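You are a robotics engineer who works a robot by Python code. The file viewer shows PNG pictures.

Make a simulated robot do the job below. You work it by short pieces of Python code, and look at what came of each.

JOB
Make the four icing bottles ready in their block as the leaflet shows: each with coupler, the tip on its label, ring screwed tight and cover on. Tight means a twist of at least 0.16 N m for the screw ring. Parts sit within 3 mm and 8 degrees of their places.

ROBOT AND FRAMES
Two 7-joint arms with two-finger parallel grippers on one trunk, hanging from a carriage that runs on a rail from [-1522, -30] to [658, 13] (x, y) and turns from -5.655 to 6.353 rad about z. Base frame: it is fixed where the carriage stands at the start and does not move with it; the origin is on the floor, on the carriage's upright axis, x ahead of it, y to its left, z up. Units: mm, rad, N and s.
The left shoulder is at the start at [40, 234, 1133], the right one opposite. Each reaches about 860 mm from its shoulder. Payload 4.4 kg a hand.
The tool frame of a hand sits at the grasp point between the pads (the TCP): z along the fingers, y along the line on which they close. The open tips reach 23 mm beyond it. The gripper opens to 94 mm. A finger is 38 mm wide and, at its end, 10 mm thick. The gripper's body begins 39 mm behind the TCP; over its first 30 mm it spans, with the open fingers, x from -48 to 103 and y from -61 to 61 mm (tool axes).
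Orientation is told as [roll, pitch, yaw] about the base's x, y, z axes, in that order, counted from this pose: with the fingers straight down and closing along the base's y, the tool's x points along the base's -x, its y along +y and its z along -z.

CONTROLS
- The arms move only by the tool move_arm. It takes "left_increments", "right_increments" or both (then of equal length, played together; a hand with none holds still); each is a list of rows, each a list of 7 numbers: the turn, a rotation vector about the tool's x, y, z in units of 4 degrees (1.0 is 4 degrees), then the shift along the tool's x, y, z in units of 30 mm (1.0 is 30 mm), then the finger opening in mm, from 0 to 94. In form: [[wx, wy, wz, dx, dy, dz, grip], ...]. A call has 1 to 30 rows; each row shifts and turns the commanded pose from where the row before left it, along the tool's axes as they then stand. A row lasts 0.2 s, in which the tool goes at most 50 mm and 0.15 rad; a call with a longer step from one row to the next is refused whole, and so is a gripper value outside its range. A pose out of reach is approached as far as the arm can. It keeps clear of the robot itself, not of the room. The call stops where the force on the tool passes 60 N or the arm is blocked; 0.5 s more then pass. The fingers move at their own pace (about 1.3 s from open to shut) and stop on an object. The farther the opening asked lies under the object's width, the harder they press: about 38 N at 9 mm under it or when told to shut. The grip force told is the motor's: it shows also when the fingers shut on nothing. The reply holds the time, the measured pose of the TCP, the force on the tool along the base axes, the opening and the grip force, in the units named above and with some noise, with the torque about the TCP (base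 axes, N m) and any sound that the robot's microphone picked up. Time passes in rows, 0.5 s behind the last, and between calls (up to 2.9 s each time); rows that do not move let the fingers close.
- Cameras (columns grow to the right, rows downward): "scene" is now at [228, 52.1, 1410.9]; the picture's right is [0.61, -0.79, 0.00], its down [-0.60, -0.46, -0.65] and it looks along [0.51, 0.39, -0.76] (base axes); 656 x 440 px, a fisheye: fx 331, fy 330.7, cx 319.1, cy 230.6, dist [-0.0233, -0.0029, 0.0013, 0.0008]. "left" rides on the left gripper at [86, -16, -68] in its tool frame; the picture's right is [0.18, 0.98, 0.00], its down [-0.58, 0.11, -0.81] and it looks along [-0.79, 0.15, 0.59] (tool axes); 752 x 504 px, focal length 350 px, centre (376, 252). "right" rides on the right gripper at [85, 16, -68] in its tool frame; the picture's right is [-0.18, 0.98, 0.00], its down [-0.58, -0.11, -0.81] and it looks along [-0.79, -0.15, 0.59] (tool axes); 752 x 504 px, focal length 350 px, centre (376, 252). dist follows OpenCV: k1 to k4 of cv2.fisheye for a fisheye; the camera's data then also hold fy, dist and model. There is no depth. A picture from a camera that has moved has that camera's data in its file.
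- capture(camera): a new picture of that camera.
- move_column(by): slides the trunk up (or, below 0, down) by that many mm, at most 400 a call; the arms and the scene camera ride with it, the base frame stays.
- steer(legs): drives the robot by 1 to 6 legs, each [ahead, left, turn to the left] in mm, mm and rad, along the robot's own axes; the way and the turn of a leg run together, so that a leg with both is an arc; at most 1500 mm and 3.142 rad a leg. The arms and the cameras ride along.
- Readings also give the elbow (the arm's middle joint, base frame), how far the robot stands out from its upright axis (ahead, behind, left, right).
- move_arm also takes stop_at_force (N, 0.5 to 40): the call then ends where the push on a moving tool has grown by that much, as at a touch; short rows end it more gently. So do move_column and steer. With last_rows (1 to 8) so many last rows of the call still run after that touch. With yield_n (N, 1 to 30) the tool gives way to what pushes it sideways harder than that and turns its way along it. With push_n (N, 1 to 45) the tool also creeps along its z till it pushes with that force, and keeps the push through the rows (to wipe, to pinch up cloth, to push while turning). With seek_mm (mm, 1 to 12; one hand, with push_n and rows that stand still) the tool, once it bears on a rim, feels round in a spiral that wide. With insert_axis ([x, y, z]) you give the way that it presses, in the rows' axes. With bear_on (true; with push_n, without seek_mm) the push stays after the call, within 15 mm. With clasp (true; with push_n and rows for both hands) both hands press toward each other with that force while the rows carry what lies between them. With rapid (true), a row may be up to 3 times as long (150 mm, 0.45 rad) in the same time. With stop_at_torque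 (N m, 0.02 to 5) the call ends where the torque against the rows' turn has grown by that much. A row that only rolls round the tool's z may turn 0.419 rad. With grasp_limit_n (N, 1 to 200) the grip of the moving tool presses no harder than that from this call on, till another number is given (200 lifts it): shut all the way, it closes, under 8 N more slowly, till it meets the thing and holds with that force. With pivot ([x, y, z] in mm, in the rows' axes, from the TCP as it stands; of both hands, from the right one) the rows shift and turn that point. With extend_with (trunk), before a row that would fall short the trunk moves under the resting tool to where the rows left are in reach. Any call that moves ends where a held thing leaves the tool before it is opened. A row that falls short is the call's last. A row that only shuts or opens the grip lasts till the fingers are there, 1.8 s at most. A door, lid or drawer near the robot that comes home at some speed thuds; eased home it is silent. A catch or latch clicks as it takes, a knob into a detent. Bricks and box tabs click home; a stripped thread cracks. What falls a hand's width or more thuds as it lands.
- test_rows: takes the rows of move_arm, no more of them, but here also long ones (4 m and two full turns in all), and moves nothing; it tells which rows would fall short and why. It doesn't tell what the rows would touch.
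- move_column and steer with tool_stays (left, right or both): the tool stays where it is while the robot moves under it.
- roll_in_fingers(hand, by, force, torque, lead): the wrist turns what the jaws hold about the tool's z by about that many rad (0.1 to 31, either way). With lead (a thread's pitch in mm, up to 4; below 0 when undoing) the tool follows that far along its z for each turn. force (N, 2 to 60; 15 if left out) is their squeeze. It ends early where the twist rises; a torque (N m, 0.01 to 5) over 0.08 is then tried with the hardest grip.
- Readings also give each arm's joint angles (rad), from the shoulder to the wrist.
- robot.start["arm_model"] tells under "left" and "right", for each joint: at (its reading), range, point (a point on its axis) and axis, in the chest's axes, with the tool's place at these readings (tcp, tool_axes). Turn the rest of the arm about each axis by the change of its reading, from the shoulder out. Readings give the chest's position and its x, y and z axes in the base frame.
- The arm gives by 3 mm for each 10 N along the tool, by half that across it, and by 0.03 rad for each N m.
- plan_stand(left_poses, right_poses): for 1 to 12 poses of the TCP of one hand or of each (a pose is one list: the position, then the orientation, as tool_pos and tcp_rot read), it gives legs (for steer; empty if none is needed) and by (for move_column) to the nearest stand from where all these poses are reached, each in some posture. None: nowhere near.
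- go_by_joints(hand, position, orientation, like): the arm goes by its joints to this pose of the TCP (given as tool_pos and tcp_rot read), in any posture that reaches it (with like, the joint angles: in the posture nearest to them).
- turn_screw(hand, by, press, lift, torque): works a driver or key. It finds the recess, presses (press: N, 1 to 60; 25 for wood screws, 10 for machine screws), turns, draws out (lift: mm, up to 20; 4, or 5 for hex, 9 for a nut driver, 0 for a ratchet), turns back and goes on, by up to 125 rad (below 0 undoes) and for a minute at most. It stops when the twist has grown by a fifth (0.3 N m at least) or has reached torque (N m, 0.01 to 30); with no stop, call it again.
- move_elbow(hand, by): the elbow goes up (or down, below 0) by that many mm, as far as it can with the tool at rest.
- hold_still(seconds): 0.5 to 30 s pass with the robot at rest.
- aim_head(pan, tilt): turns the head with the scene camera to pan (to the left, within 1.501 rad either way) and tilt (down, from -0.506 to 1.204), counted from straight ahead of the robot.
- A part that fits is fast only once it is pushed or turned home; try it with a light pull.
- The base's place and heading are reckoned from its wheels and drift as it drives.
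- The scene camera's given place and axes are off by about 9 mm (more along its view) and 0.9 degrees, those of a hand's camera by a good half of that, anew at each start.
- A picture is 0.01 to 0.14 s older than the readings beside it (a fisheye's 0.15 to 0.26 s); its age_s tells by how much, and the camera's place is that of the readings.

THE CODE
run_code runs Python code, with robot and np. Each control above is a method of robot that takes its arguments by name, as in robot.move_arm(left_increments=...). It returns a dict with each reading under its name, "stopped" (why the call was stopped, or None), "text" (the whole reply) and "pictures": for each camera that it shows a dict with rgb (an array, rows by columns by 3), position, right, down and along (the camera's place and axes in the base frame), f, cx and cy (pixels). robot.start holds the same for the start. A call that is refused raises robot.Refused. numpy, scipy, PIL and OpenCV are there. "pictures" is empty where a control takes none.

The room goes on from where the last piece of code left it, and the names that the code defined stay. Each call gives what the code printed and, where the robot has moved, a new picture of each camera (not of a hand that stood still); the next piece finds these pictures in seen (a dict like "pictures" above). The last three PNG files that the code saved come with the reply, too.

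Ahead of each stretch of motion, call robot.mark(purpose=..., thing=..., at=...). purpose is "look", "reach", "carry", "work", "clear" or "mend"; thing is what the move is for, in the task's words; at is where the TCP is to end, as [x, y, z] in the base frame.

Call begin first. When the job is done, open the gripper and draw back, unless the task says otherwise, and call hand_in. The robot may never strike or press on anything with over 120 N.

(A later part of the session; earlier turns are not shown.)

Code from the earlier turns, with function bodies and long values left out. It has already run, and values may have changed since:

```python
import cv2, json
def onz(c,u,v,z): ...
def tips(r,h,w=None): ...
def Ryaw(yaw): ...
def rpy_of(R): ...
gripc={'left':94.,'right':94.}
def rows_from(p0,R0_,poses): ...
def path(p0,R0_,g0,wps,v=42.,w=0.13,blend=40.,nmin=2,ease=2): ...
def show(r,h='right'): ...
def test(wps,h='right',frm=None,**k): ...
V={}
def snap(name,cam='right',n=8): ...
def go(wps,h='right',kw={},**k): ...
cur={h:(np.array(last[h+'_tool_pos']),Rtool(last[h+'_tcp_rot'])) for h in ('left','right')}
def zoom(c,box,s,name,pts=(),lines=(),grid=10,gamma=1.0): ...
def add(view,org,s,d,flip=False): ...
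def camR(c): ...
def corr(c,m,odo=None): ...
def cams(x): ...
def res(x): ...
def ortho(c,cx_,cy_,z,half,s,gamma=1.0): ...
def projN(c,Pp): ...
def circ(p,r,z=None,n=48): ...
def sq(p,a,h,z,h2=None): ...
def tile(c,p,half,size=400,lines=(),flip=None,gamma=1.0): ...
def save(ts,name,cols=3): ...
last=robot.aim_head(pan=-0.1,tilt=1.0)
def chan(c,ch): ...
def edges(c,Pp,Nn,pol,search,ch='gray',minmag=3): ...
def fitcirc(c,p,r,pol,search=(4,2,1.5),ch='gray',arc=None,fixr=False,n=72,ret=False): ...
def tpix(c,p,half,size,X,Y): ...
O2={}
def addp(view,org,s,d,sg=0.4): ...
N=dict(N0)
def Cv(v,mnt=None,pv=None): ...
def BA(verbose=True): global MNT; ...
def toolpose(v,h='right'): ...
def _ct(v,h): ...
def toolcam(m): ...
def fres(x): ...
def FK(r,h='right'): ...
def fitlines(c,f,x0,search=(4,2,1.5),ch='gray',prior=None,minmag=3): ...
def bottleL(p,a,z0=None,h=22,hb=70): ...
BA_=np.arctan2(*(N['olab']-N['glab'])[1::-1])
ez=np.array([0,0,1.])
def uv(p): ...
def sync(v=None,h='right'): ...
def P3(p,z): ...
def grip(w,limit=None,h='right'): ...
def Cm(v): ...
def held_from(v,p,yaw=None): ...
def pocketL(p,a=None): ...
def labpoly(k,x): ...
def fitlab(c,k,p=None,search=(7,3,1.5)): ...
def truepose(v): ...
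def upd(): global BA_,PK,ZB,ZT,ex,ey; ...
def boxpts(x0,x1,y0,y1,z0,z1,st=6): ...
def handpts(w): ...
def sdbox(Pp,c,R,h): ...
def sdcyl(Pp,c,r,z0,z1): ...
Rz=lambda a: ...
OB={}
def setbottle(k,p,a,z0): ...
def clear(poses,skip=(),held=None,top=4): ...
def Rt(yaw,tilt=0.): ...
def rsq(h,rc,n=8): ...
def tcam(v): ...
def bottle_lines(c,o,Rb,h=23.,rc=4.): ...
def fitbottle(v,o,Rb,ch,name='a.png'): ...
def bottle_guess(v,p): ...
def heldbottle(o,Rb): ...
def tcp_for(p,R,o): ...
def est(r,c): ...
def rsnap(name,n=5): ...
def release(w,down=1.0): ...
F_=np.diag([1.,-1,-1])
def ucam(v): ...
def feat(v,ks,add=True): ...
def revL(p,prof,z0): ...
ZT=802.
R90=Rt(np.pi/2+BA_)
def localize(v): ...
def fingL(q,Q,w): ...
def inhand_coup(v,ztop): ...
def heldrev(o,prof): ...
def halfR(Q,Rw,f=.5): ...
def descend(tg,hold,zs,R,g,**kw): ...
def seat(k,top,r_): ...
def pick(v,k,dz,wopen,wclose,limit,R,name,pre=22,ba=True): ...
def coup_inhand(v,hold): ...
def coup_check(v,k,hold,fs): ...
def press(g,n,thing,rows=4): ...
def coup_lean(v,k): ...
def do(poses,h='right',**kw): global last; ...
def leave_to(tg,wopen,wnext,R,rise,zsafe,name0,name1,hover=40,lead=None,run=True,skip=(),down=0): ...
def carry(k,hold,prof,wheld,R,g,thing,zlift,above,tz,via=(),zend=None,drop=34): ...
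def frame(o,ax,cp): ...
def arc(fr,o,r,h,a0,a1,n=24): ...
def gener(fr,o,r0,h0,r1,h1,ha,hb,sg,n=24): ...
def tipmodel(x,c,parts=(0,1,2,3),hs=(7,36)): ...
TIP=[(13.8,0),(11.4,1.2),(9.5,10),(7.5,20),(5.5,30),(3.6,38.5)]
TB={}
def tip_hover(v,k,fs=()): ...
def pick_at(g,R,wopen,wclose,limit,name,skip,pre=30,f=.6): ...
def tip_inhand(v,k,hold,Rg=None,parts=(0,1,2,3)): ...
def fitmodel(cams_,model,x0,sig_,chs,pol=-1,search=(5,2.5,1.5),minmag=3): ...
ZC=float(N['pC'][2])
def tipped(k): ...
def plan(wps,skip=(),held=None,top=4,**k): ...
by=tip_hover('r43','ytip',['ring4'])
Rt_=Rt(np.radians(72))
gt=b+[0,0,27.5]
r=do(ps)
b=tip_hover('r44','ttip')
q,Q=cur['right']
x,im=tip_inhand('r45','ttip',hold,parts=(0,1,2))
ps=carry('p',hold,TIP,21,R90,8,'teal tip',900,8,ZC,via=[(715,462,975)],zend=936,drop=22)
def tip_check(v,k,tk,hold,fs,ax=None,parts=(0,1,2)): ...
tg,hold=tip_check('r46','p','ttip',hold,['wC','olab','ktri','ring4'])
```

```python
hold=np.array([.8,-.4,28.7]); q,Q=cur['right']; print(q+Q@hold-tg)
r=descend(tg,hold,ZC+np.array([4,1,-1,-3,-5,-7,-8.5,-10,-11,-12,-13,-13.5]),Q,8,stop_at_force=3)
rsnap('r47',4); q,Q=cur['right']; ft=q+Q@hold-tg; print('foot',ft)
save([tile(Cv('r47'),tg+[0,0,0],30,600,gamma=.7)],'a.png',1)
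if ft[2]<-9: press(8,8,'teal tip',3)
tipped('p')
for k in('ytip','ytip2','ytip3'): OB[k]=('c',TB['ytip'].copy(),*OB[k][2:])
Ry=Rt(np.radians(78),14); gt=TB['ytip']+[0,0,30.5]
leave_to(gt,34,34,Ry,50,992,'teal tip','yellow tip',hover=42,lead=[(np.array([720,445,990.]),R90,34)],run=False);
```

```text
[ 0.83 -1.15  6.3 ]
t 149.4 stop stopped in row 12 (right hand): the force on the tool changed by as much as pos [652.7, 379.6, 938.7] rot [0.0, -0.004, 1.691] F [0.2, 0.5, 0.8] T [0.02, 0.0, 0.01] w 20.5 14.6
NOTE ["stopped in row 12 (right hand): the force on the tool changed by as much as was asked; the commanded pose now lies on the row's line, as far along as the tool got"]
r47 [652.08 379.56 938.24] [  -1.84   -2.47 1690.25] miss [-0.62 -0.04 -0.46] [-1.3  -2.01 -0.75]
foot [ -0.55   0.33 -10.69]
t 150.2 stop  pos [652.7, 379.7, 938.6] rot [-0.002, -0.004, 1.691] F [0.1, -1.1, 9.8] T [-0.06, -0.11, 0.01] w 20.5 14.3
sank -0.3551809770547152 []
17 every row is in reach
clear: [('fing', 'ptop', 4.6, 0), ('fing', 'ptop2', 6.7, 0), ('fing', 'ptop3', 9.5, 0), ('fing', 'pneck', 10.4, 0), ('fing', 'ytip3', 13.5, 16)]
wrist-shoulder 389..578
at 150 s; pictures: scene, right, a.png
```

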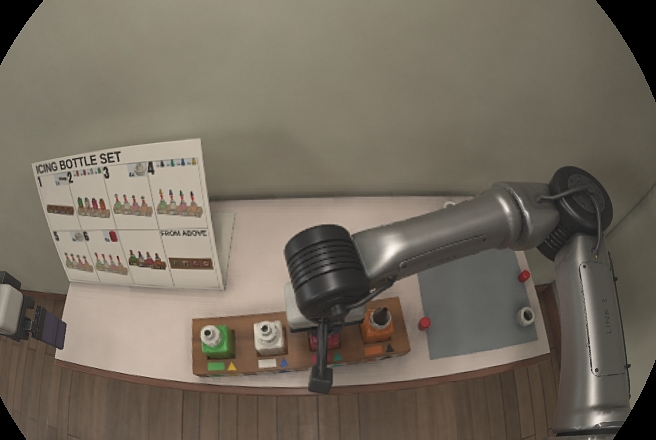

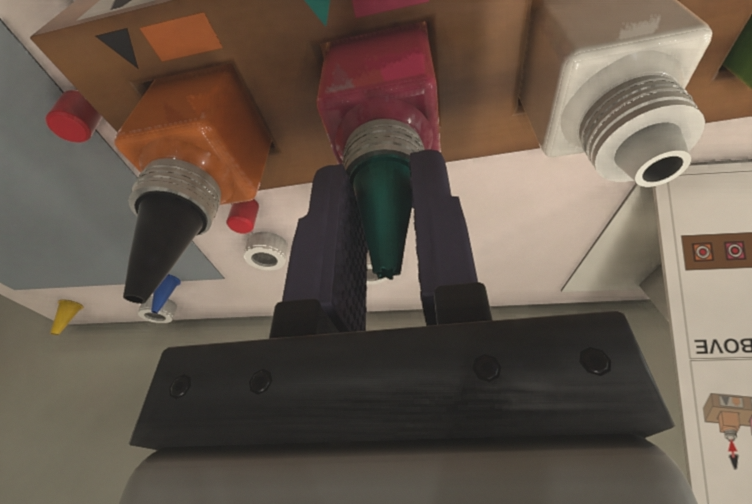

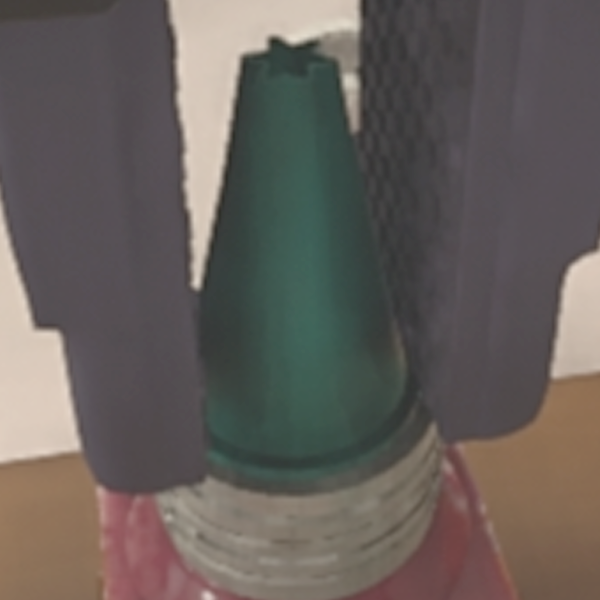

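```python
gt=TB['ytip']+[0,0,7.8]-Ry[:,2]*23
r=leave_to(gt,34,34,Ry,50,992,'teal tip','yellow tip',hover=36,lead=[(np.array([720,445,990.]),R90,34)]); print(r['right_joint angles'])
rsnap('r48'); b=tip_hover('r48','ytip')
gt=b+[0,0,7.8]-Ry[:,2]*23
ps=plan([(gt-Ry[:,2]*22,Ry,34),(gt,Ry,34)],v=18,blend=8,top=8)
```

```text
17 every row is in reach
clear: [('fing', 'ptop', 4.6, 0), ('fing', 'ptop2', 6.7, 0), ('fing', 'ptop3', 9.5, 0), ('fing', 'ytip3', 10.3, 16), ('fing', 'pneck', 10.4, 0)]
wrist-shoulder 389..575
t 151.4 stop  pos [652.7, 379.7, 938.6] rot [0.0, -0.004, 1.691] F [-0.2, -0.1, -0.4] T [0.02, 0.02, 0.03] w 34.2 0.0
t 155.3 stop  pos [1065.9, 645.8, 864.9] rot [0.003, -0.241, 1.361] F [0.1, -0.7, 0.8] T [0.01, -0.01, 0.01] w 34.2 0.1
[1.408, 1.018, -1.62, 1.398, -1.78, 1.183, -2.431]
r48 [1066.19  645.43  864.6 ] [   1.92 -240.32 1362.13] miss [-0.76  1.26 -1.85] [-3.55  2.66  1.23]
ytip [1069.87  658.68  801.4 ] [ 0.43 -0.51] 0.39 [[22, 20, 24, 2]] hand [1066.19  645.43  864.6 ]
4 every row is in reach
clear: [('fing', 'table', 2.2, 3), ('fing', 'ytip', 4.0, 3), ('fing', 'ytip2', 6.3, 2), ('fing', 'ytip3', 8.2, 0), ('box', 'wall', 16.7, 3), ('house', 'ytip3', 29.3, 3), ('house', 'wall', 31.0, 3), ('fing', 'wall', 38.5, 3)]
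wrist-shoulder 579..591
at 155 s; pictures: scene, right, a.png
```

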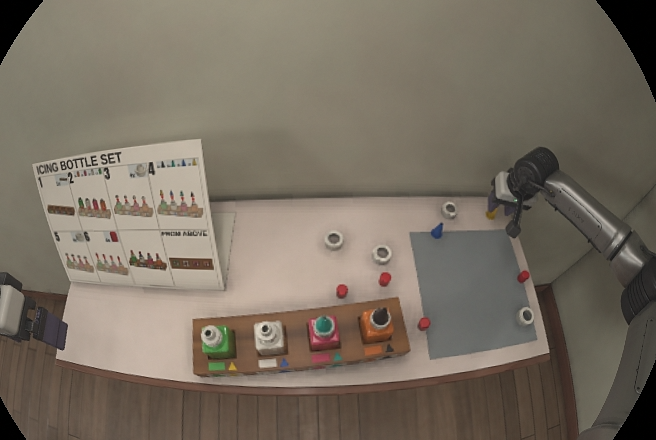

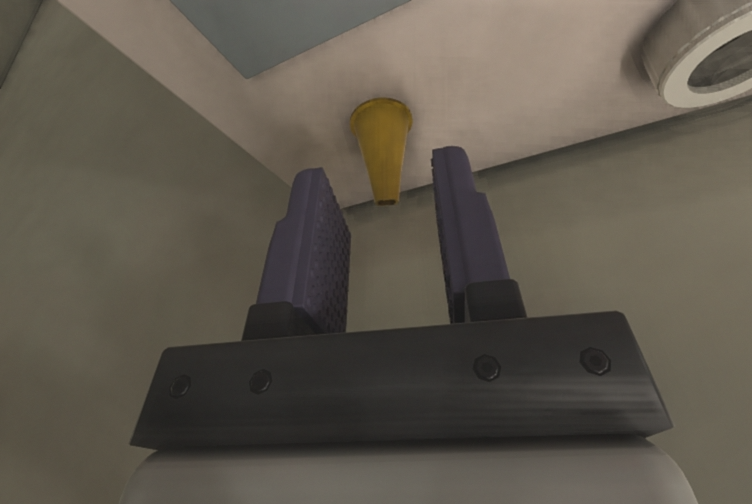

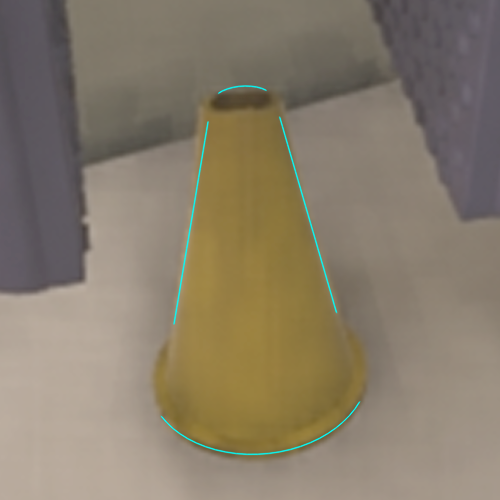

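```python
pick_at(gt,Ry,34,8,15,'r49',('ytip','ytip2','ytip3'),pre=20)
q,Q=cur['right']; hold=Q.T@(b-q); hold[1]=-.3; axy=Q.T@ez; axy[1]=0; print(hold,axy)
x,im=tip_inhand('r49','ytip',hold,axy,parts=(0,1,2)); save([im],'b.png',1)
assert 18<last['right_grip_width']<23
tl=np.degrees(np.arctan2(-axy[0],-axy[2])); print(tl); Rg=Rt(np.pi/2+BA_,tl)
ps=carry('g',hold,TIP,20,Rg,8,'yellow tip',900,8,ZC,via=[(560,440,978)],zend=939,drop=22)
do(ps); rsnap('r50',6)
tg,h2=tip_check('r50','g','ytip',hold,['wC','wlab','btri','ring1','ring2'],axy)
```

```text
clear: [('fing', 'table', 2.2, 3), ('box', 'wall', 16.6, 3), ('house', 'wall', 30.9, 3)]
t 156.4 stop  pos [1070.0, 653.8, 831.6] rot [0.003, -0.241, 1.361] F [0.2, 0.0, -0.1] T [0.0, -0.03, 0.0] w 34.2 0.1
t 158.0 stop  pos [1070.1, 653.8, 831.5] rot [0.003, -0.25, 1.361] F [0.9, -0.4, 0.1] T [0.02, -0.01, -0.01] w 18.7 13.0
r49 [1070.73  652.13  832.51] [   3.4  -249.45 1361.63] miss [ 2.02 -1.1   0.99] [7.1  1.1  0.61]
[ 1.65 -0.3  31.69] [-0.25  0.   -0.97]
in hand [ 1.64 -0.46 31.72] [-13.61  -2.13] 0.12 [[1, 24, 24]]
14.29258393907165
22 every row is in reach
clear: [('held', 'gtop', 6.9, 21), ('fing', 'gtop', 16.2, 21), ('box', 'wall', 18.3, 0), ('held', 'gneck', 19.1, 21), ('cam', 'otop3', 22.7, 11)]
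wrist-shoulder 431..587
t 162.9 stop  pos [473.7, 355.3, 958.2] rot [-0.001, -0.249, 1.68] F [0.9, 0.3, -0.8] T [-0.03, 0.01, -0.02] w 18.7 12.9
r50 [473.14 354.12 958.75] [  -2.51 -248.05 1682.54] miss [-2.1   1.49 -0.6 ] [-1.12 -2.58 -5.16]
r50 wC [-0.3   1.73  0.  ] (5.29, 0.09, 72) ok
r50 wlab [ 0.    0.   -0.01] (0.0, 0.0, [0, 0, 0, 0]) BAD
r50 btri [0.22 1.35 0.14] (0.0, 0.04, [0, 3, 2]) BAD
r50 ring1 [1.02 2.45 0.  ] (11.85, 0.09, 72) ok
r50 ring2 [1.67 2.5  0.  ] (11.99, 0.07, 72) ok
flange [  0.12  -0.17 -10.8 ] (0.06466064193877488, 59)
in hand [ 1.44  0.2  31.65] [-11.51   3.22] 0.14 [[6, 0, 23]]
foot [-1.86  0.54  7.05]
at 163 s; pictures: scene, right, b.png, a.png
```

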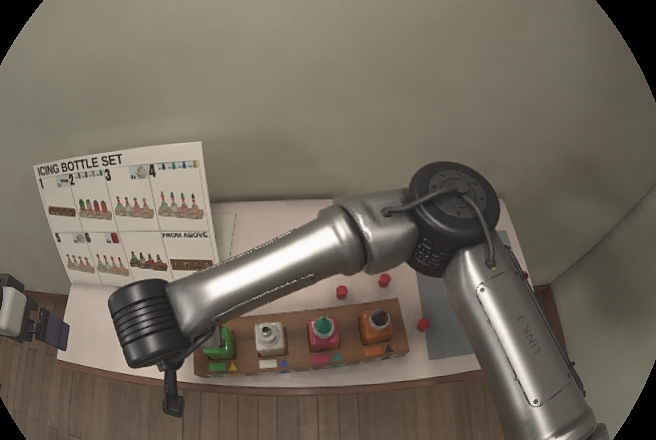

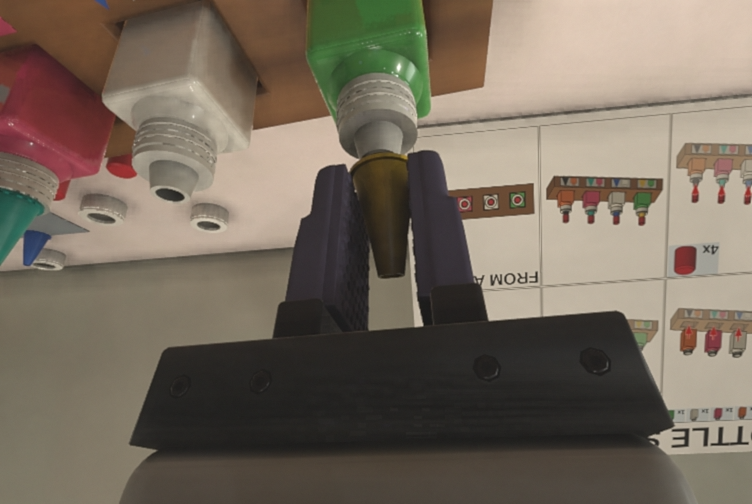

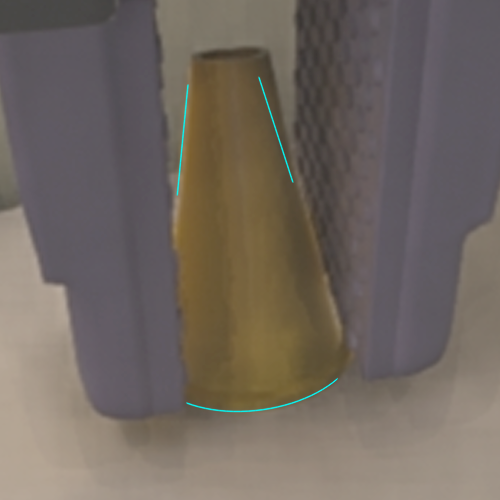

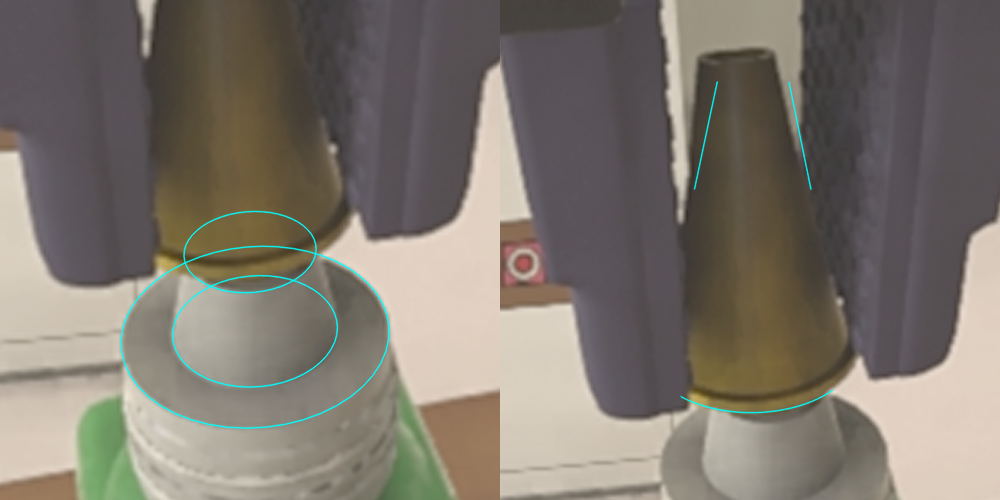

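```python
hold=np.array([1.55,-.3,31.7]); q,Q=cur['right']; print(q+Q@hold-tg)
r=descend(tg-[.3,0,0],hold,ZC+np.array([4,1,-1,-3,-5,-7,-8.5,-10,-11,-12,-13,-13.5]),Q,8,stop_at_force=3)
rsnap('r51',4); q,Q=cur['right']; ft=q+Q@hold-tg; print('foot',ft)
save([tile(Cv('r51'),tg+[0,0,0],30,600,gamma=.7)],'a.png',1)
```

```text
[-1.36  0.5   6.97]
t 165.8 stop stopped in row 12 (right hand): the force on the tool changed by as much as pos [475.6, 354.1, 941.6] rot [-0.001, -0.249, 1.68] F [0.6, 0.1, 1.3] T [0.0, -0.02, -0.01] w 18.7 13.0
NOTE ["stopped in row 12 (right hand): the force on the tool changed by as much as was asked; the commanded pose now lies on the row's line, as far along as the tool got"]
r51 [474.8  352.96 941.98] [  -0.56 -248.67 1681.72] miss [-0.8  -1.14  0.38] [-0.38  0.38  1.83]
foot [-0.46  0.35 -9.36]
at 166 s; pictures: scene, right, a.png
```

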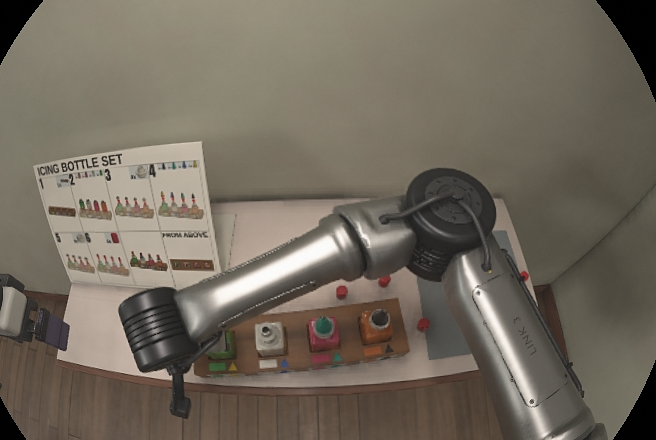

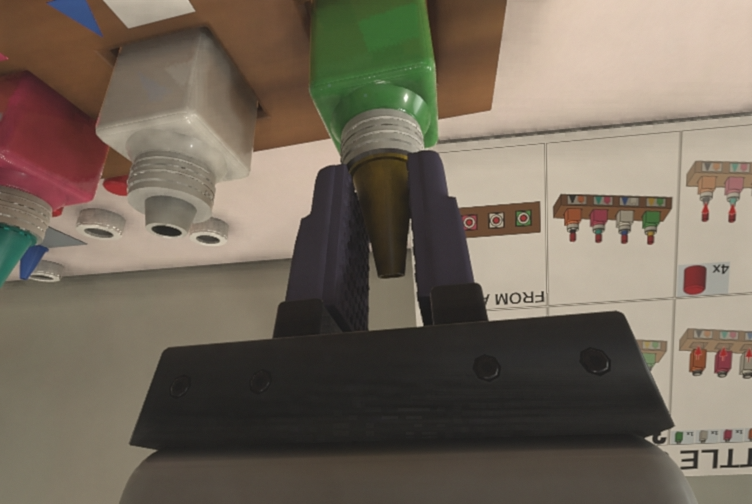

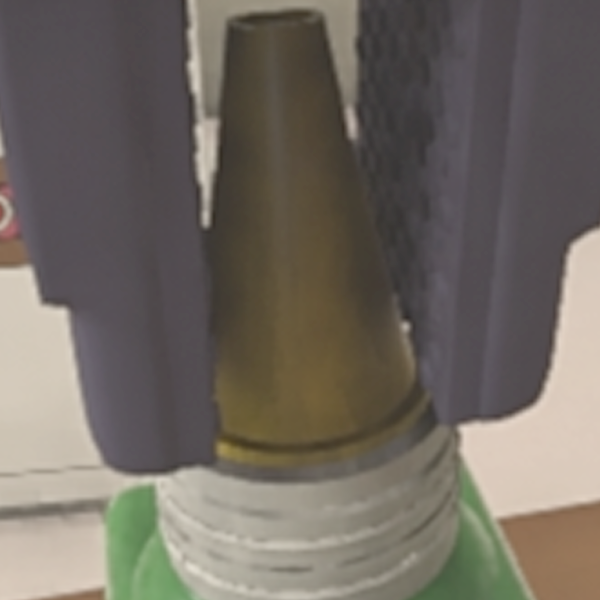

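```python
tipped('g')
gt=TB['btip']+[0,0,27.5]
robot.mark(purpose='work',thing='yellow tip',at=[475,353,940])
p,Q=cur['right']; do([(p-[0,0,1.5],Q,8),(p-[0,0,2.8],Q,8)])
r=leave_to(gt,34,34,R90,50,994,'yellow tip','blue tip',hover=42,lead=[(np.array([560,420,990.]),Rt(np.pi/2+BA_,6),34)]); print(r['right_joint angles'])
rsnap('r52'); b=tip_hover('r52','btip',['ring4'])
```

```text
t 166.3 stop  pos [475.5, 354.1, 941.6] rot [0.0, -0.249, 1.681] F [2.2, -1.6, 8.9] T [-0.01, 0.0, 0.0] w 18.7 12.5
17 every row is in reach
clear: [('fing', 'gtop', 5.2, 0), ('fing', 'gtop2', 7.0, 0), ('fing', 'gtop3', 9.8, 0), ('fing', 'btip3', 12.2, 16), ('fing', 'gneck', 13.0, 0)]
wrist-shoulder 452..547
t 167.5 stop  pos [475.5, 354.1, 941.6] rot [-0.001, -0.248, 1.681] F [-1.2, 0.2, 0.0] T [0.0, -0.01, 0.03] w 33.9 0.0
t 171.4 stop  pos [909.5, 609.9, 870.2] rot [-0.001, 0.003, 1.689] F [-0.1, 0.3, 0.3] T [0.0, -0.03, 0.0] w 33.9 0.0
[1.372, 0.806, -1.541, 1.52, -1.703, 1.457, -2.471]
r52 [908.5  609.09 870.36] [  -2.44    5.72 1687.26] miss [-1.21  2.42 -1.74] [-5.4  -3.09 -0.36]
ring4 none
Traceback (most recent call last):
  File "code90", line 7, in <module>
    rsnap('r52'); b=tip_hover('r52','btip',['ring4'])
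                    ~~~~~~~~~^^^^^^^^^^^^^^^^^^^^^^^^
  File "code77", line 12, in tip_hover
    if fs: feat(v,fs); cur['right']=localize(v)
                                    ~~~~~~~~^^^
  File "code53", line 6, in localize
    dist=np.linalg.norm(X-V[v]['position'],axis=1); sg=np.hypot(A[:,2],.25*350/dist)[:,None]
                        ~^~~~~~~~~~~~~~~~~
ValueError: operands could not be broadcast together with shapes (0,) (3,)
at 171 s; pictures: scene, right
```

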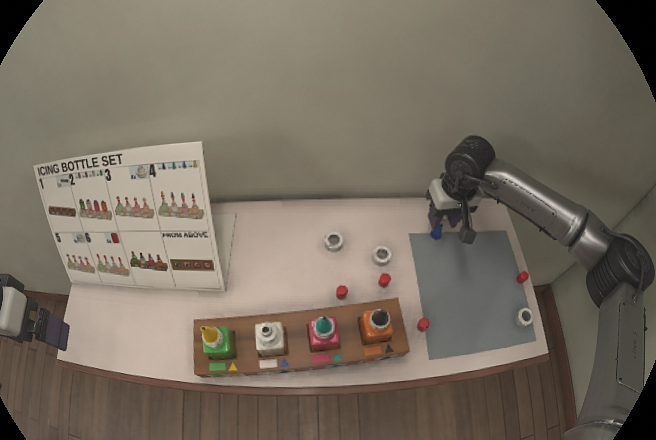

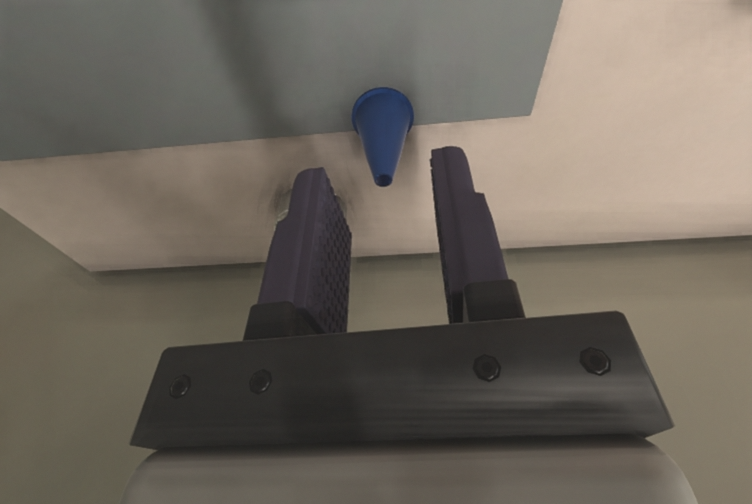

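```python
b=tip_hover('r52','btip')
pick_at(b+[0,0,27.3],R90,34,8,15,'r53',('btip','btip2','btip3'))
q,Q=cur['right']; hold=Q.T@(b-q); hold[1]=-.3; print(hold)
x,im=tip_inhand('r53','btip',hold); save([im],'b.png',1)
assert 19<last['right_grip_width']<23 and abs(x[3])<.08
ps=carry('w',hold,TIP,21,R90,8,'blue tip',905,8,ZC,via=[(600,440,976)],zend=936,drop=22)
do(ps); rsnap('r54',6)
tg,h2=tip_check('r54','w','btip',hold,['plab','ttri','ring2'],parts=(0,1,2,3))
```

```text
btip [909.19 606.71 802.6 ] [ 0.42 -0.89] 0.18 [[21, 23, 24, 10]] hand [908.5  609.09 870.36]
clear: [('fing', 'table', 4.4, 4), ('fing', 'ring4', 17.6, 4), ('box', 'wall', 45.0, 0)]
t 172.7 stop  pos [909.6, 608.3, 831.0] rot [-0.001, 0.005, 1.689] F [-0.5, -0.3, -0.7] T [-0.02, 0.01, 0.02] w 33.9 0.0
t 174.1 stop  pos [909.9, 608.6, 831.5] rot [0.005, 0.003, 1.687] F [0.0, 0.0, -1.2] T [0.02, -0.02, 0.02] w 20.8 14.6
r53 [909.27 606.85 831.32] [   5.16    3.77 1687.27] miss [0.08 0.14 1.42] [-2.18  5.92 -0.23]
[ 0.03 -0.3  28.73]
in hand [ 0.16  0.64 28.55] [-1.74  1.76] 0.21 [[15, 24, 22, 14]]
16 every row is in reach
clear: [('held', 'wtop', 10.1, 15), ('fing', 'wtop', 15.0, 15), ('fing', 'ring4', 22.2, 0), ('held', 'wneck', 22.5, 15), ('fing', 'wneck', 28.3, 15)]
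wrist-shoulder 440..554
t 177.7 stop  pos [565.0, 368.1, 953.6] rot [-0.002, -0.003, 1.692] F [-0.7, 0.7, -0.6] T [-0.01, -0.01, -0.02] w 20.8 14.7
r54 [564.8  367.16 952.9 ] [  -1.29   -3.2  1689.81] miss [ 0.42 -2.19 -4.06] [ 3.32 -0.91  2.18]
r54 plab [-0.38 -0.25  0.  ] (-0.012, 0.1, [20, 20, 20, 20]) ok
r54 ttri [-0.55 -0.3   0.05] (-0.003, 0.0, [20, 20, 20]) ok
r54 ring2 [-0.08 -0.49  0.  ] (11.99, 0.05, 56) ok
flange [ -0.37  -0.07 -10.8 ] (0.09794725189862846, 65)
in hand [ 0.4  -0.26 28.6 ] [-2.25  0.01] 0.26 [[17, 24, 21, 14]]
foot [ 0.69 -2.4   4.29]
at 178 s; pictures: scene, right, b.png, a.png
```

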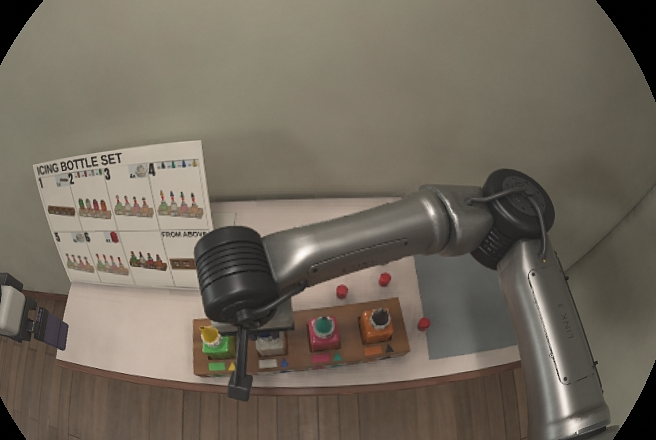

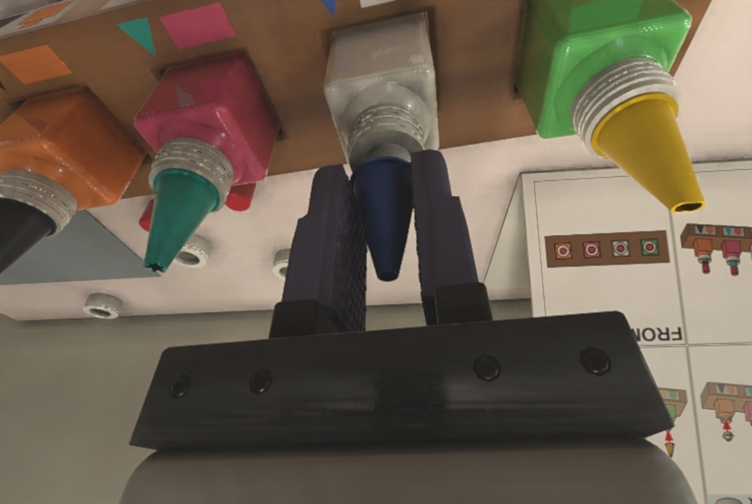

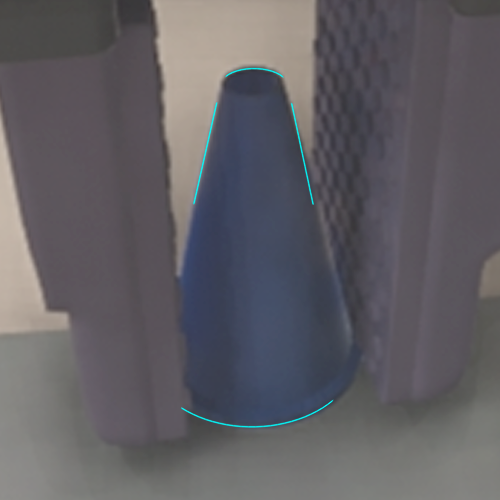

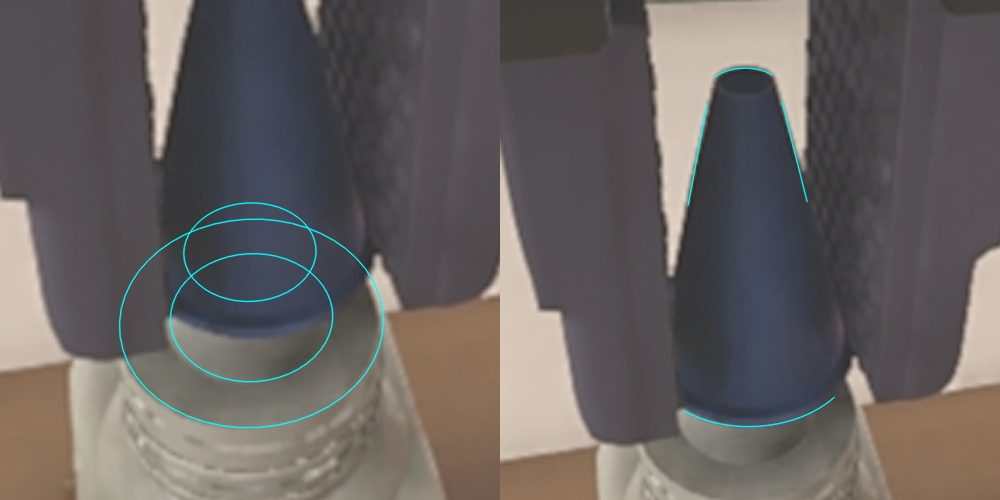

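```python
hold=np.array([.15,-.3,28.7]); q,Q=cur['right']; print(q+Q@hold-tg)
r=descend(tg-[0,.5,0],hold,ZC+np.array([3,1,-1,-3,-5,-7,-8.5,-10,-11,-12,-13,-13.5]),Q,8,stop_at_force=3)
rsnap('r55',4); q,Q=cur['right']; ft=q+Q@hold-tg; print('foot',ft)
save([tile(Cv('r55'),tg+[0,0,0],30,600,gamma=.7)],'a.png',1)
if ft[2]<-9: press(8,8,'blue tip',3)
tipped('w')
def ring_fit(v,k):
    c=Cv(v); ft=fitcirc(c,N[k],12.1,1,search=(3,1.5,1)); top=ft[0]
    md=lambda x,c:(lambda fr:[arc(fr,top,x[0],-x[1],-70,70),arc(fr,top,x[2],-x[3],120,240)])(frame(top,ez,c['position']))
    x,e,n=fitmodel([c],md,[20,17,19.5,0.5],[.3,2,1,.01],'gray',pol=0); print(v,k,top,ft[1],x,e,n)
    return tile(c,top-[0,0,8],28,450,[p for p,_ in md(x,c)]+[circ(top,12.1)],gamma=.8)
save([ring_fit(v,k) for v,k in(('r29','ring3'),('r31','ring3'),('r25','ring2'),('r26','ring2'),('r20','ring4'),('r43','ring4'))],'b.png')
```

```text
[ 0.69 -2.14  4.19]
t 180.5 stop stopped in row 12 (right hand): the force on the tool changed by as much as pos [564.5, 370.2, 938.9] rot [-0.002, -0.003, 1.692] F [0.3, 0.3, 1.0] T [0.0, -0.01, 0.04] w 20.8 14.8
NOTE ["stopped in row 12 (right hand): the force on the tool changed by as much as was asked; the commanded pose now lies on the row's line, as far along as the tool got"]
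r55 [564.02 369.17 937.93] [  -2.37   -1.79 1690.06] miss [-0.48 -1.03 -0.97] [-1.15 -0.51 -1.94]
foot [ -0.28  -0.26 -11.  ]
t 181.3 stop  pos [564.4, 370.2, 938.7] rot [0.0, -0.003, 1.692] F [1.8, -1.1, 8.3] T [-0.05, 0.04, -0.03] w 20.8 14.5
sank -0.7686707622898439 []
r29 ring3 [1081.74  391.23  820.53] 12.142756768672415 [19.85 17.85 19.19  0.5 ] 0.1 [[23, 24]]
r31 ring3 [1081.74  391.22  820.53] 12.142341875329146 [19.78 17.92 19.01  0.5 ] 0.11 [[24, 24]]
r25 ring2 [775.97 552.52 818.75] 12.194139660017848 [19.83 17.92 19.12  0.5 ] 0.12 [[20, 23]]
r26 ring2 [775.42 553.05 818.75] 12.250263305231238 [19.93 18.14 19.37  0.5 ] 0.19 [[19, 21]]
r20 ring4 [954.31 664.24 818.8 ] 12.237391086052842 [19.8  18.53 19.75  0.5 ] 0.22 [[20, 23]]
r43 ring4 [953.16 663.86 818.8 ] 12.223743622443868 [19.84 18.13 19.28  0.5 ] 0.11 [[21, 17]]
at 181 s; pictures: scene, right, a.png, b.png
```

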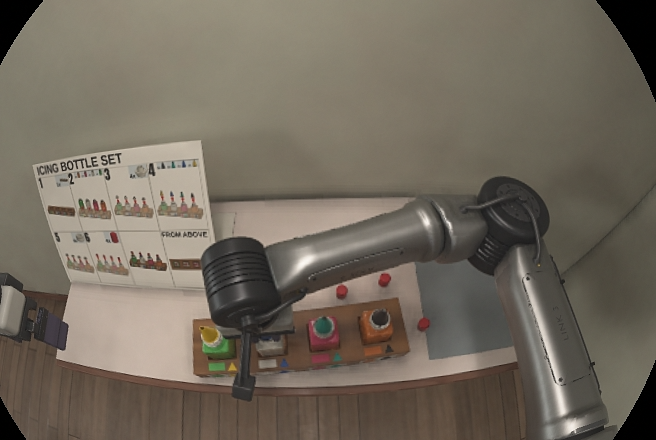

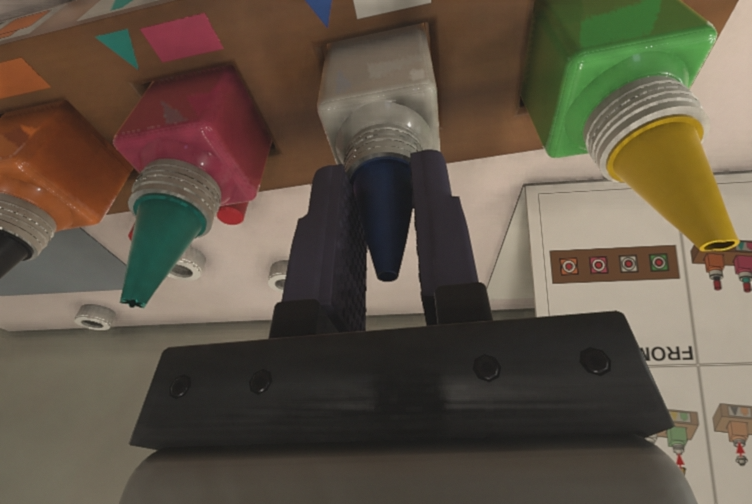

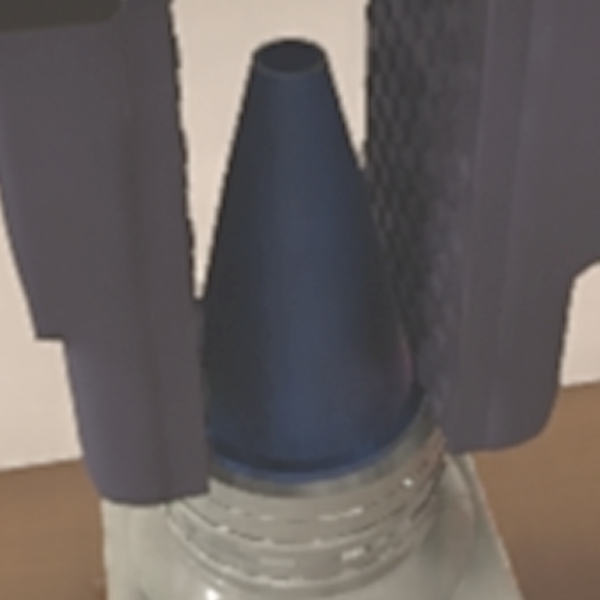

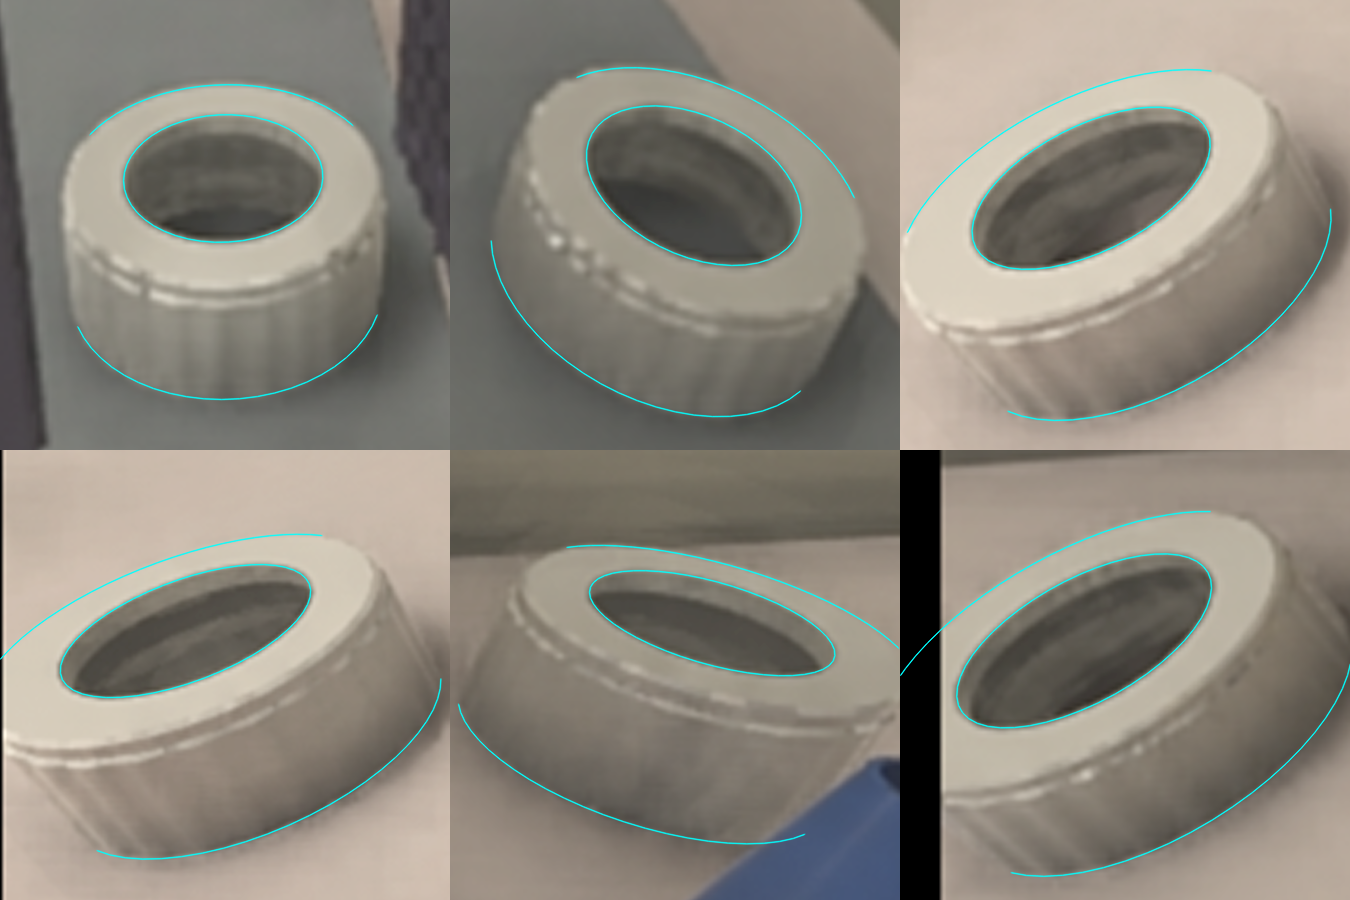

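```python
for v in('r23','r55','r47','r42','r19','r29'):
    r=V[v]['read']; print(v,r['right_tool_pos'],r['right_joint angles'],r["right joints allow a turn about the tool's z of"],r['right_elbow'])
def unwrap(v,k,r_=15.6):
    c=Cv(v); o=N[k+'N']; a0=np.arctan2(*(c['position'][:2]-o[:2])[::-1]); a=a0+np.radians(np.linspace(-75,75,600)); h=np.linspace(6,-18,360)
    A,H=np.meshgrid(a,h); Pp=np.stack([o[0]+r_*np.cos(A),o[1]+r_*np.sin(A),o[2]+H],-1).reshape(-1,3); U=projN(c,Pp)-.5
    im=cv2.remap(c['rgb'],U[:,0].reshape(A.shape).astype(np.float32),U[:,1].reshape(A.shape).astype(np.float32),cv2.INTER_CUBIC)
    im=np.clip((im.astype(float)-im.mean())*2+140,0,255).astype(np.uint8)
    for t in range(0,360,15): im[t,:12 if t%75 else 25]=(255,0,0)
    return im
save([unwrap('r18','p'),unwrap('r14','o'),unwrap('r51','w'),unwrap('r17','g')],'a.png',2)
```

```text
r23 [475.3, 358.7, 935.6] [1.485, -0.093, -1.595, 1.728, -1.658, 1.564, -1.368] [4.363, -1.571] [793.7, 432.7, 1099.1]
r55 [564.5, 370.2, 938.9] [1.466, 0.143, -1.553, 1.97, -1.669, 1.616, -1.37] [4.363, -1.571] [884.3, 443.1, 1086.6]
r47 [652.7, 379.6, 938.7] [1.58, 0.391, -1.649, 2.154, -1.609, 1.504, -1.428] [4.363, -1.571] [975.1, 432.3, 1123.3]
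r42 [741.4, 391.4, 935.8] [1.478, 0.661, -1.578, 2.271, -1.665, 1.566, -1.578] [4.538, -1.396] [1070.5, 395.3, 1100.6]
r19 [802.7, 632.1, 881.8] [1.422, 0.569, -1.588, 1.395, -1.676, 1.45, -2.367] [5.411, -0.524] [1039.2, 405.5, 1086.6]
r29 [1081.7, 328.0, 882.3] [1.269, 1.723, -1.59, 2.335, -1.765, 1.309, -2.553] [5.585, -0.349] [1260.4, 68.5, 1133.0]
at 181 s; pictures: a.png
```

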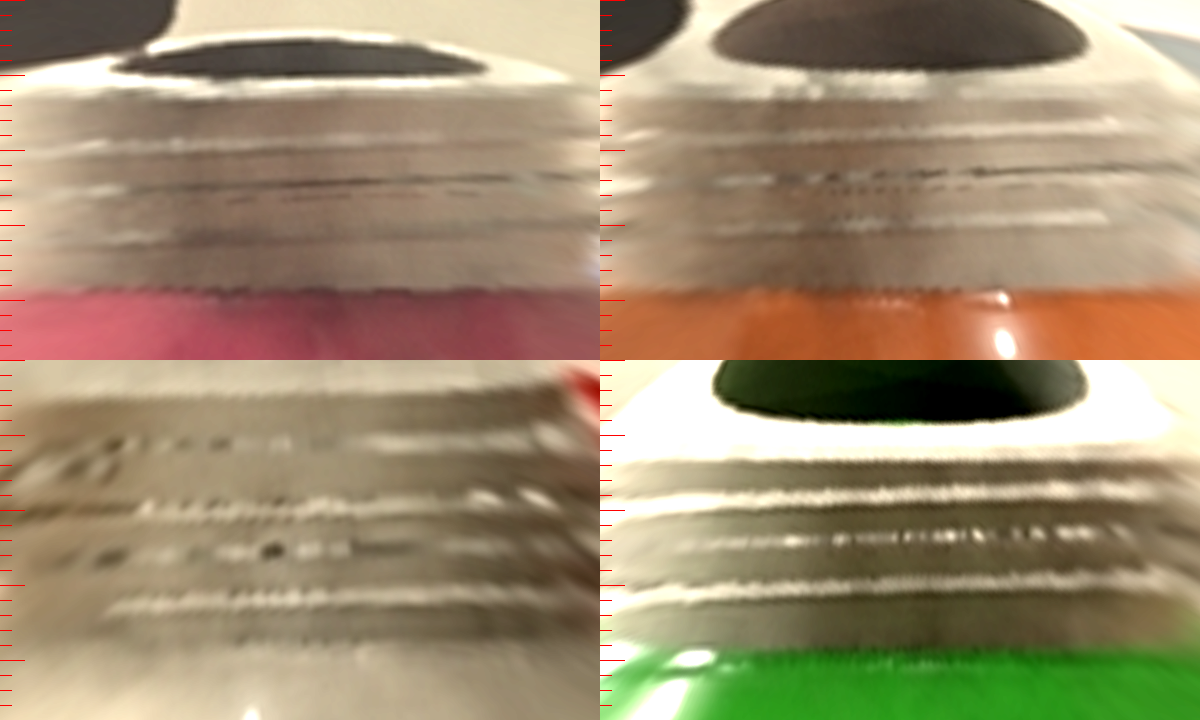

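```python
RING=[(19.8,0),(19.8,16),(19,18)]
R1=Rt(np.radians(125)); gr=N['ring1']+[0,0,8.6]
r=leave_to(gr,34,54,R1,50,992,'blue tip','screw ring',hover=36); print(r['right_joint angles'])
rsnap('r56'); save(feat('r56',['ring1','ring2']),'a.png',2)
```

```text
11 every row is in reach
clear: [('fing', 'wtop', 4.9, 0), ('fing', 'wtop2', 7.0, 0), ('fing', 'wtop3', 9.1, 3), ('fing', 'wneck', 11.0, 0), ('fing', 'ring1', 22.6, 10)]
wrist-shoulder 440..569
t 182.5 stop  pos [564.2, 370.1, 938.8] rot [-0.002, -0.003, 1.692] F [0.2, 0.3, 0.7] T [0.02, -0.04, 0.01] w 34.6 0.1
t 185.1 stop  pos [680.9, 587.7, 863.6] rot [-0.002, -0.001, 2.186] F [0.5, -0.1, 0.7] T [-0.02, 0.01, 0.01] w 53.6 0.0
[1.389, 0.36, -1.585, 1.442, -1.733, 1.473, -2.595]
r56 [679.96 586.88 862.88] [  -3.06   -1.63 2184.94] miss [ 1.28 -0.74 -0.64] [ 3.1  -1.57  3.28]
r56 ring1 [ 1.01 -0.76  0.  ] (12.18, 0.07, 57) ok
ring2 none
at 185 s; pictures: scene, right, a.png
```

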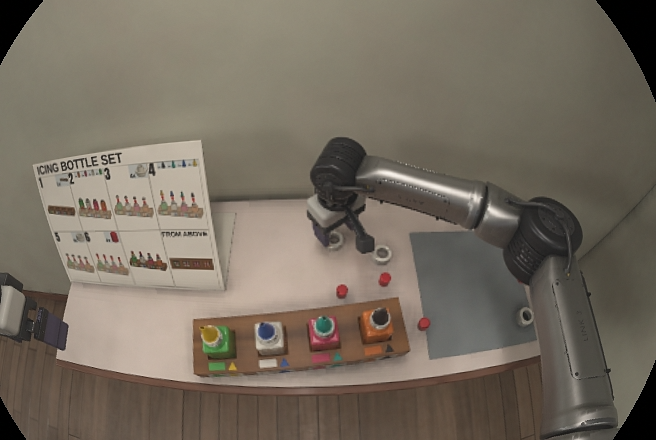

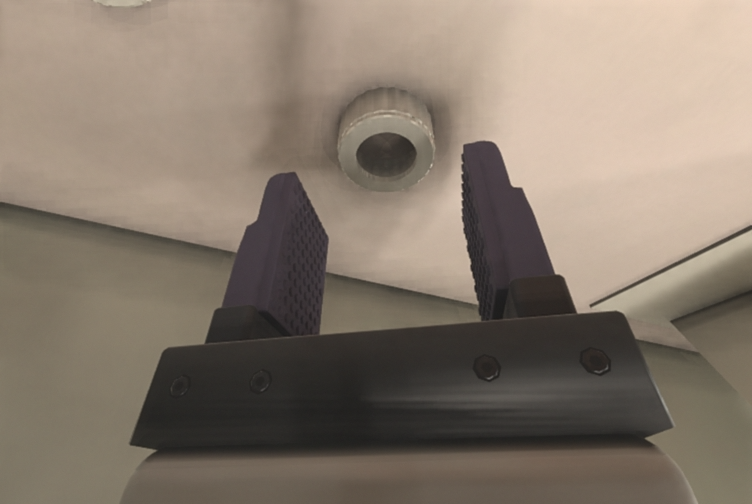

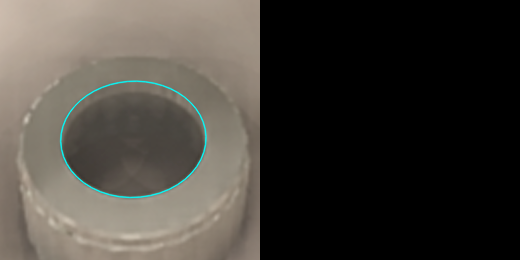

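```python
def ring_inhand(v,ztop,x0=(0,0)):
    u=ucam(v); f=fitcirc(u,[x0[0],x0[1],ztop],12.2,1,search=(7,3,1.5),fixr=True); f=fitcirc(u,f[0],12.2,1,search=(1.5,1))
    s=12.22/f[1]; p2=u['position']+(f[0]-u['position'])*s; print('ring top',f,'by size',p2)
    return f[0],p2,tile(u,f[0]-[0,0,6],30,500,[circ(f[0],f[1]),circ(f[0]-[0,0,18],19.8)[np.r_[40:48,0:9]]],gamma=.7)
def ring_down(v,k,R,name):
    cur['right']=q,Q=localize(v); g=onz(Cv(v),*O2[v,k][:2],N[k][2])+[0,0,8.6]; Rr=halfR(Q,R,.6); print('from',q,'to',g)
    ps=path(q,Q,gripc['right'],[(g+[0,0,22],Rr,52),(g,Rr,52)],v=16,blend=5); clear(ps,skip=(k,),top=3); do(ps); rsnap(name,5)
    a,b,im=ring_inhand(name,N[k][2]-cur['right'][0][2]); save([im],'a.png',1); return a,b
a,b=ring_down('r56','ring1',R1,'r57')
```

```text
from [679.23 587.2  863.39] to [678.76 587.57 827.51]
clear: [('fing', 'table', 2.1, 4), ('fing', 'ring2', 47.5, 4), ('cam', 'block', 52.6, 4)]
t 186.4 stop  pos [679.7, 589.1, 825.7] rot [0.0, 0.0, 2.186] F [-0.2, 0.2, 0.0] T [-0.02, -0.01, 0.01] w 52.7 0.2
r57 [679.22 588.37 825.81] [  -2.21    0.02 2185.55] miss [ 0.46  0.8  -1.71] [-0.09 -1.34  2.51]
ring top (array([ 0.83, -0.43, -6.89]), np.float64(11.833749589764608), 0.11820190092140717, 27) by size [-2.1   0.02 -9.33]
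at 186 s; pictures: scene, right, a.png
```

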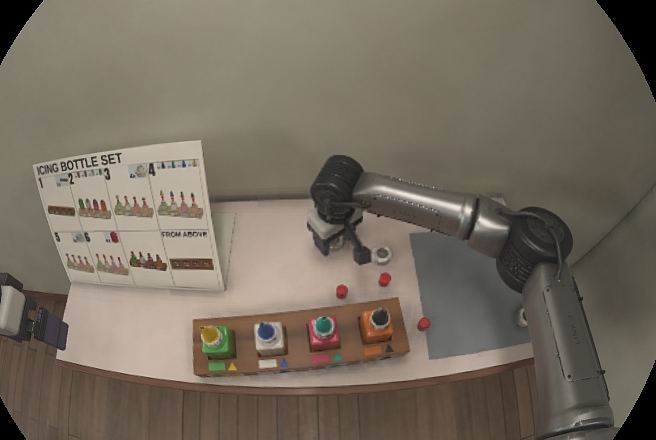

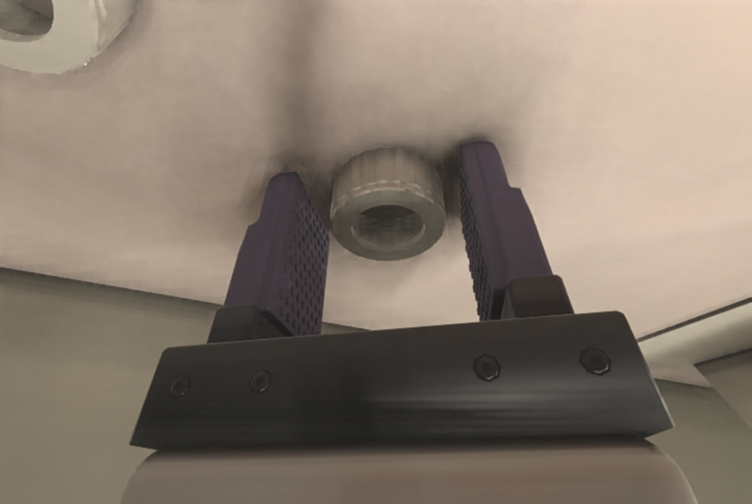

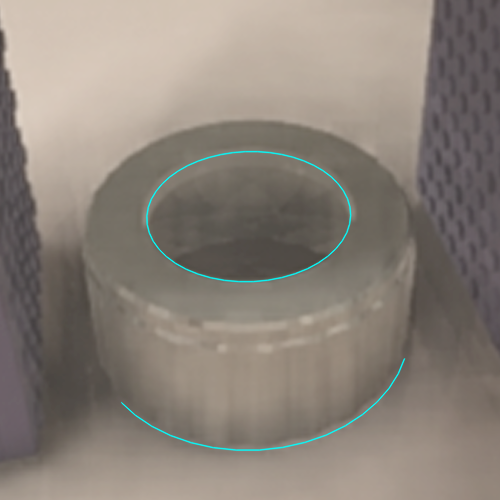

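```python
def ringmodel(x,c):
    o=x[:3]; fr=frame(o,ez,c['position']); return [arc(fr,o,12.22,0,-70,70),arc(fr,o,19.2,-.4,135,225),arc(fr,o,19.8,-18,-45,45)]
def ring_inhand(v,ztop,x0=(0,0),parts=(0,1,2),zs=.5):
    u=ucam(v); md=lambda x,c:[ringmodel(x,c)[i] for i in parts]; pol=[(1,0,0)[i] for i in parts]
    x,e,n=fitmodel([u],md,[x0[0],x0[1],ztop],[3,3,zs],'gray',pol=pol,search=(4,2,1.5),minmag=1.5); print('ring top',x,e,n)
    return x,tile(u,x-[0,0,6],30,500,[p for p,_ in md(x,u)],gamma=.7)
x0,im0=ring_inhand('r57',-6.9)
grip(20,limit=22); OB.pop('ring1'); rsnap('r58',4)
x,im=ring_inhand('r58',x0[2],x0[:2]); save([im0,im],'a.png',2)
hold=F_@(x-[0,0,18]); print(hold)
Rs=Rt(np.radians(180))
ps=carry('g',hold,RING,39,Rs,20,'screw ring',930,5,909.4,via=[],zend=921,drop=66)
```

```text
ring top [-0.15 -0.31 -7.44] 0.12 [[22, 24, 19]]
t 187.8 stop  pos [679.7, 589.1, 825.8] rot [-0.002, -0.001, 2.186] F [0.5, 0.6, -0.1] T [-0.01, -0.02, -0.01] w 36.4 20.7
r58 [679.12 588.33 825.91] [  -2.26   -0.47 2185.66] miss [-0.1  -0.04  0.11] [0.43 0.25 0.11]
ring top [-0.22  0.36 -7.64] 0.12 [[23, 24, 24]]
[-0.22 -0.36 25.64]
15 every row is in reach
clear: [('fing', 'gtop', 7.7, 14), ('held', 'gtop', 8.3, 14), ('held', 'gneck', 9.0, 14), ('held', 'gtop2', 9.6, 14), ('fing', 'gtop2', 9.8, 13)]
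wrist-shoulder 500..575
at 188 s; pictures: scene, right, a.png
```

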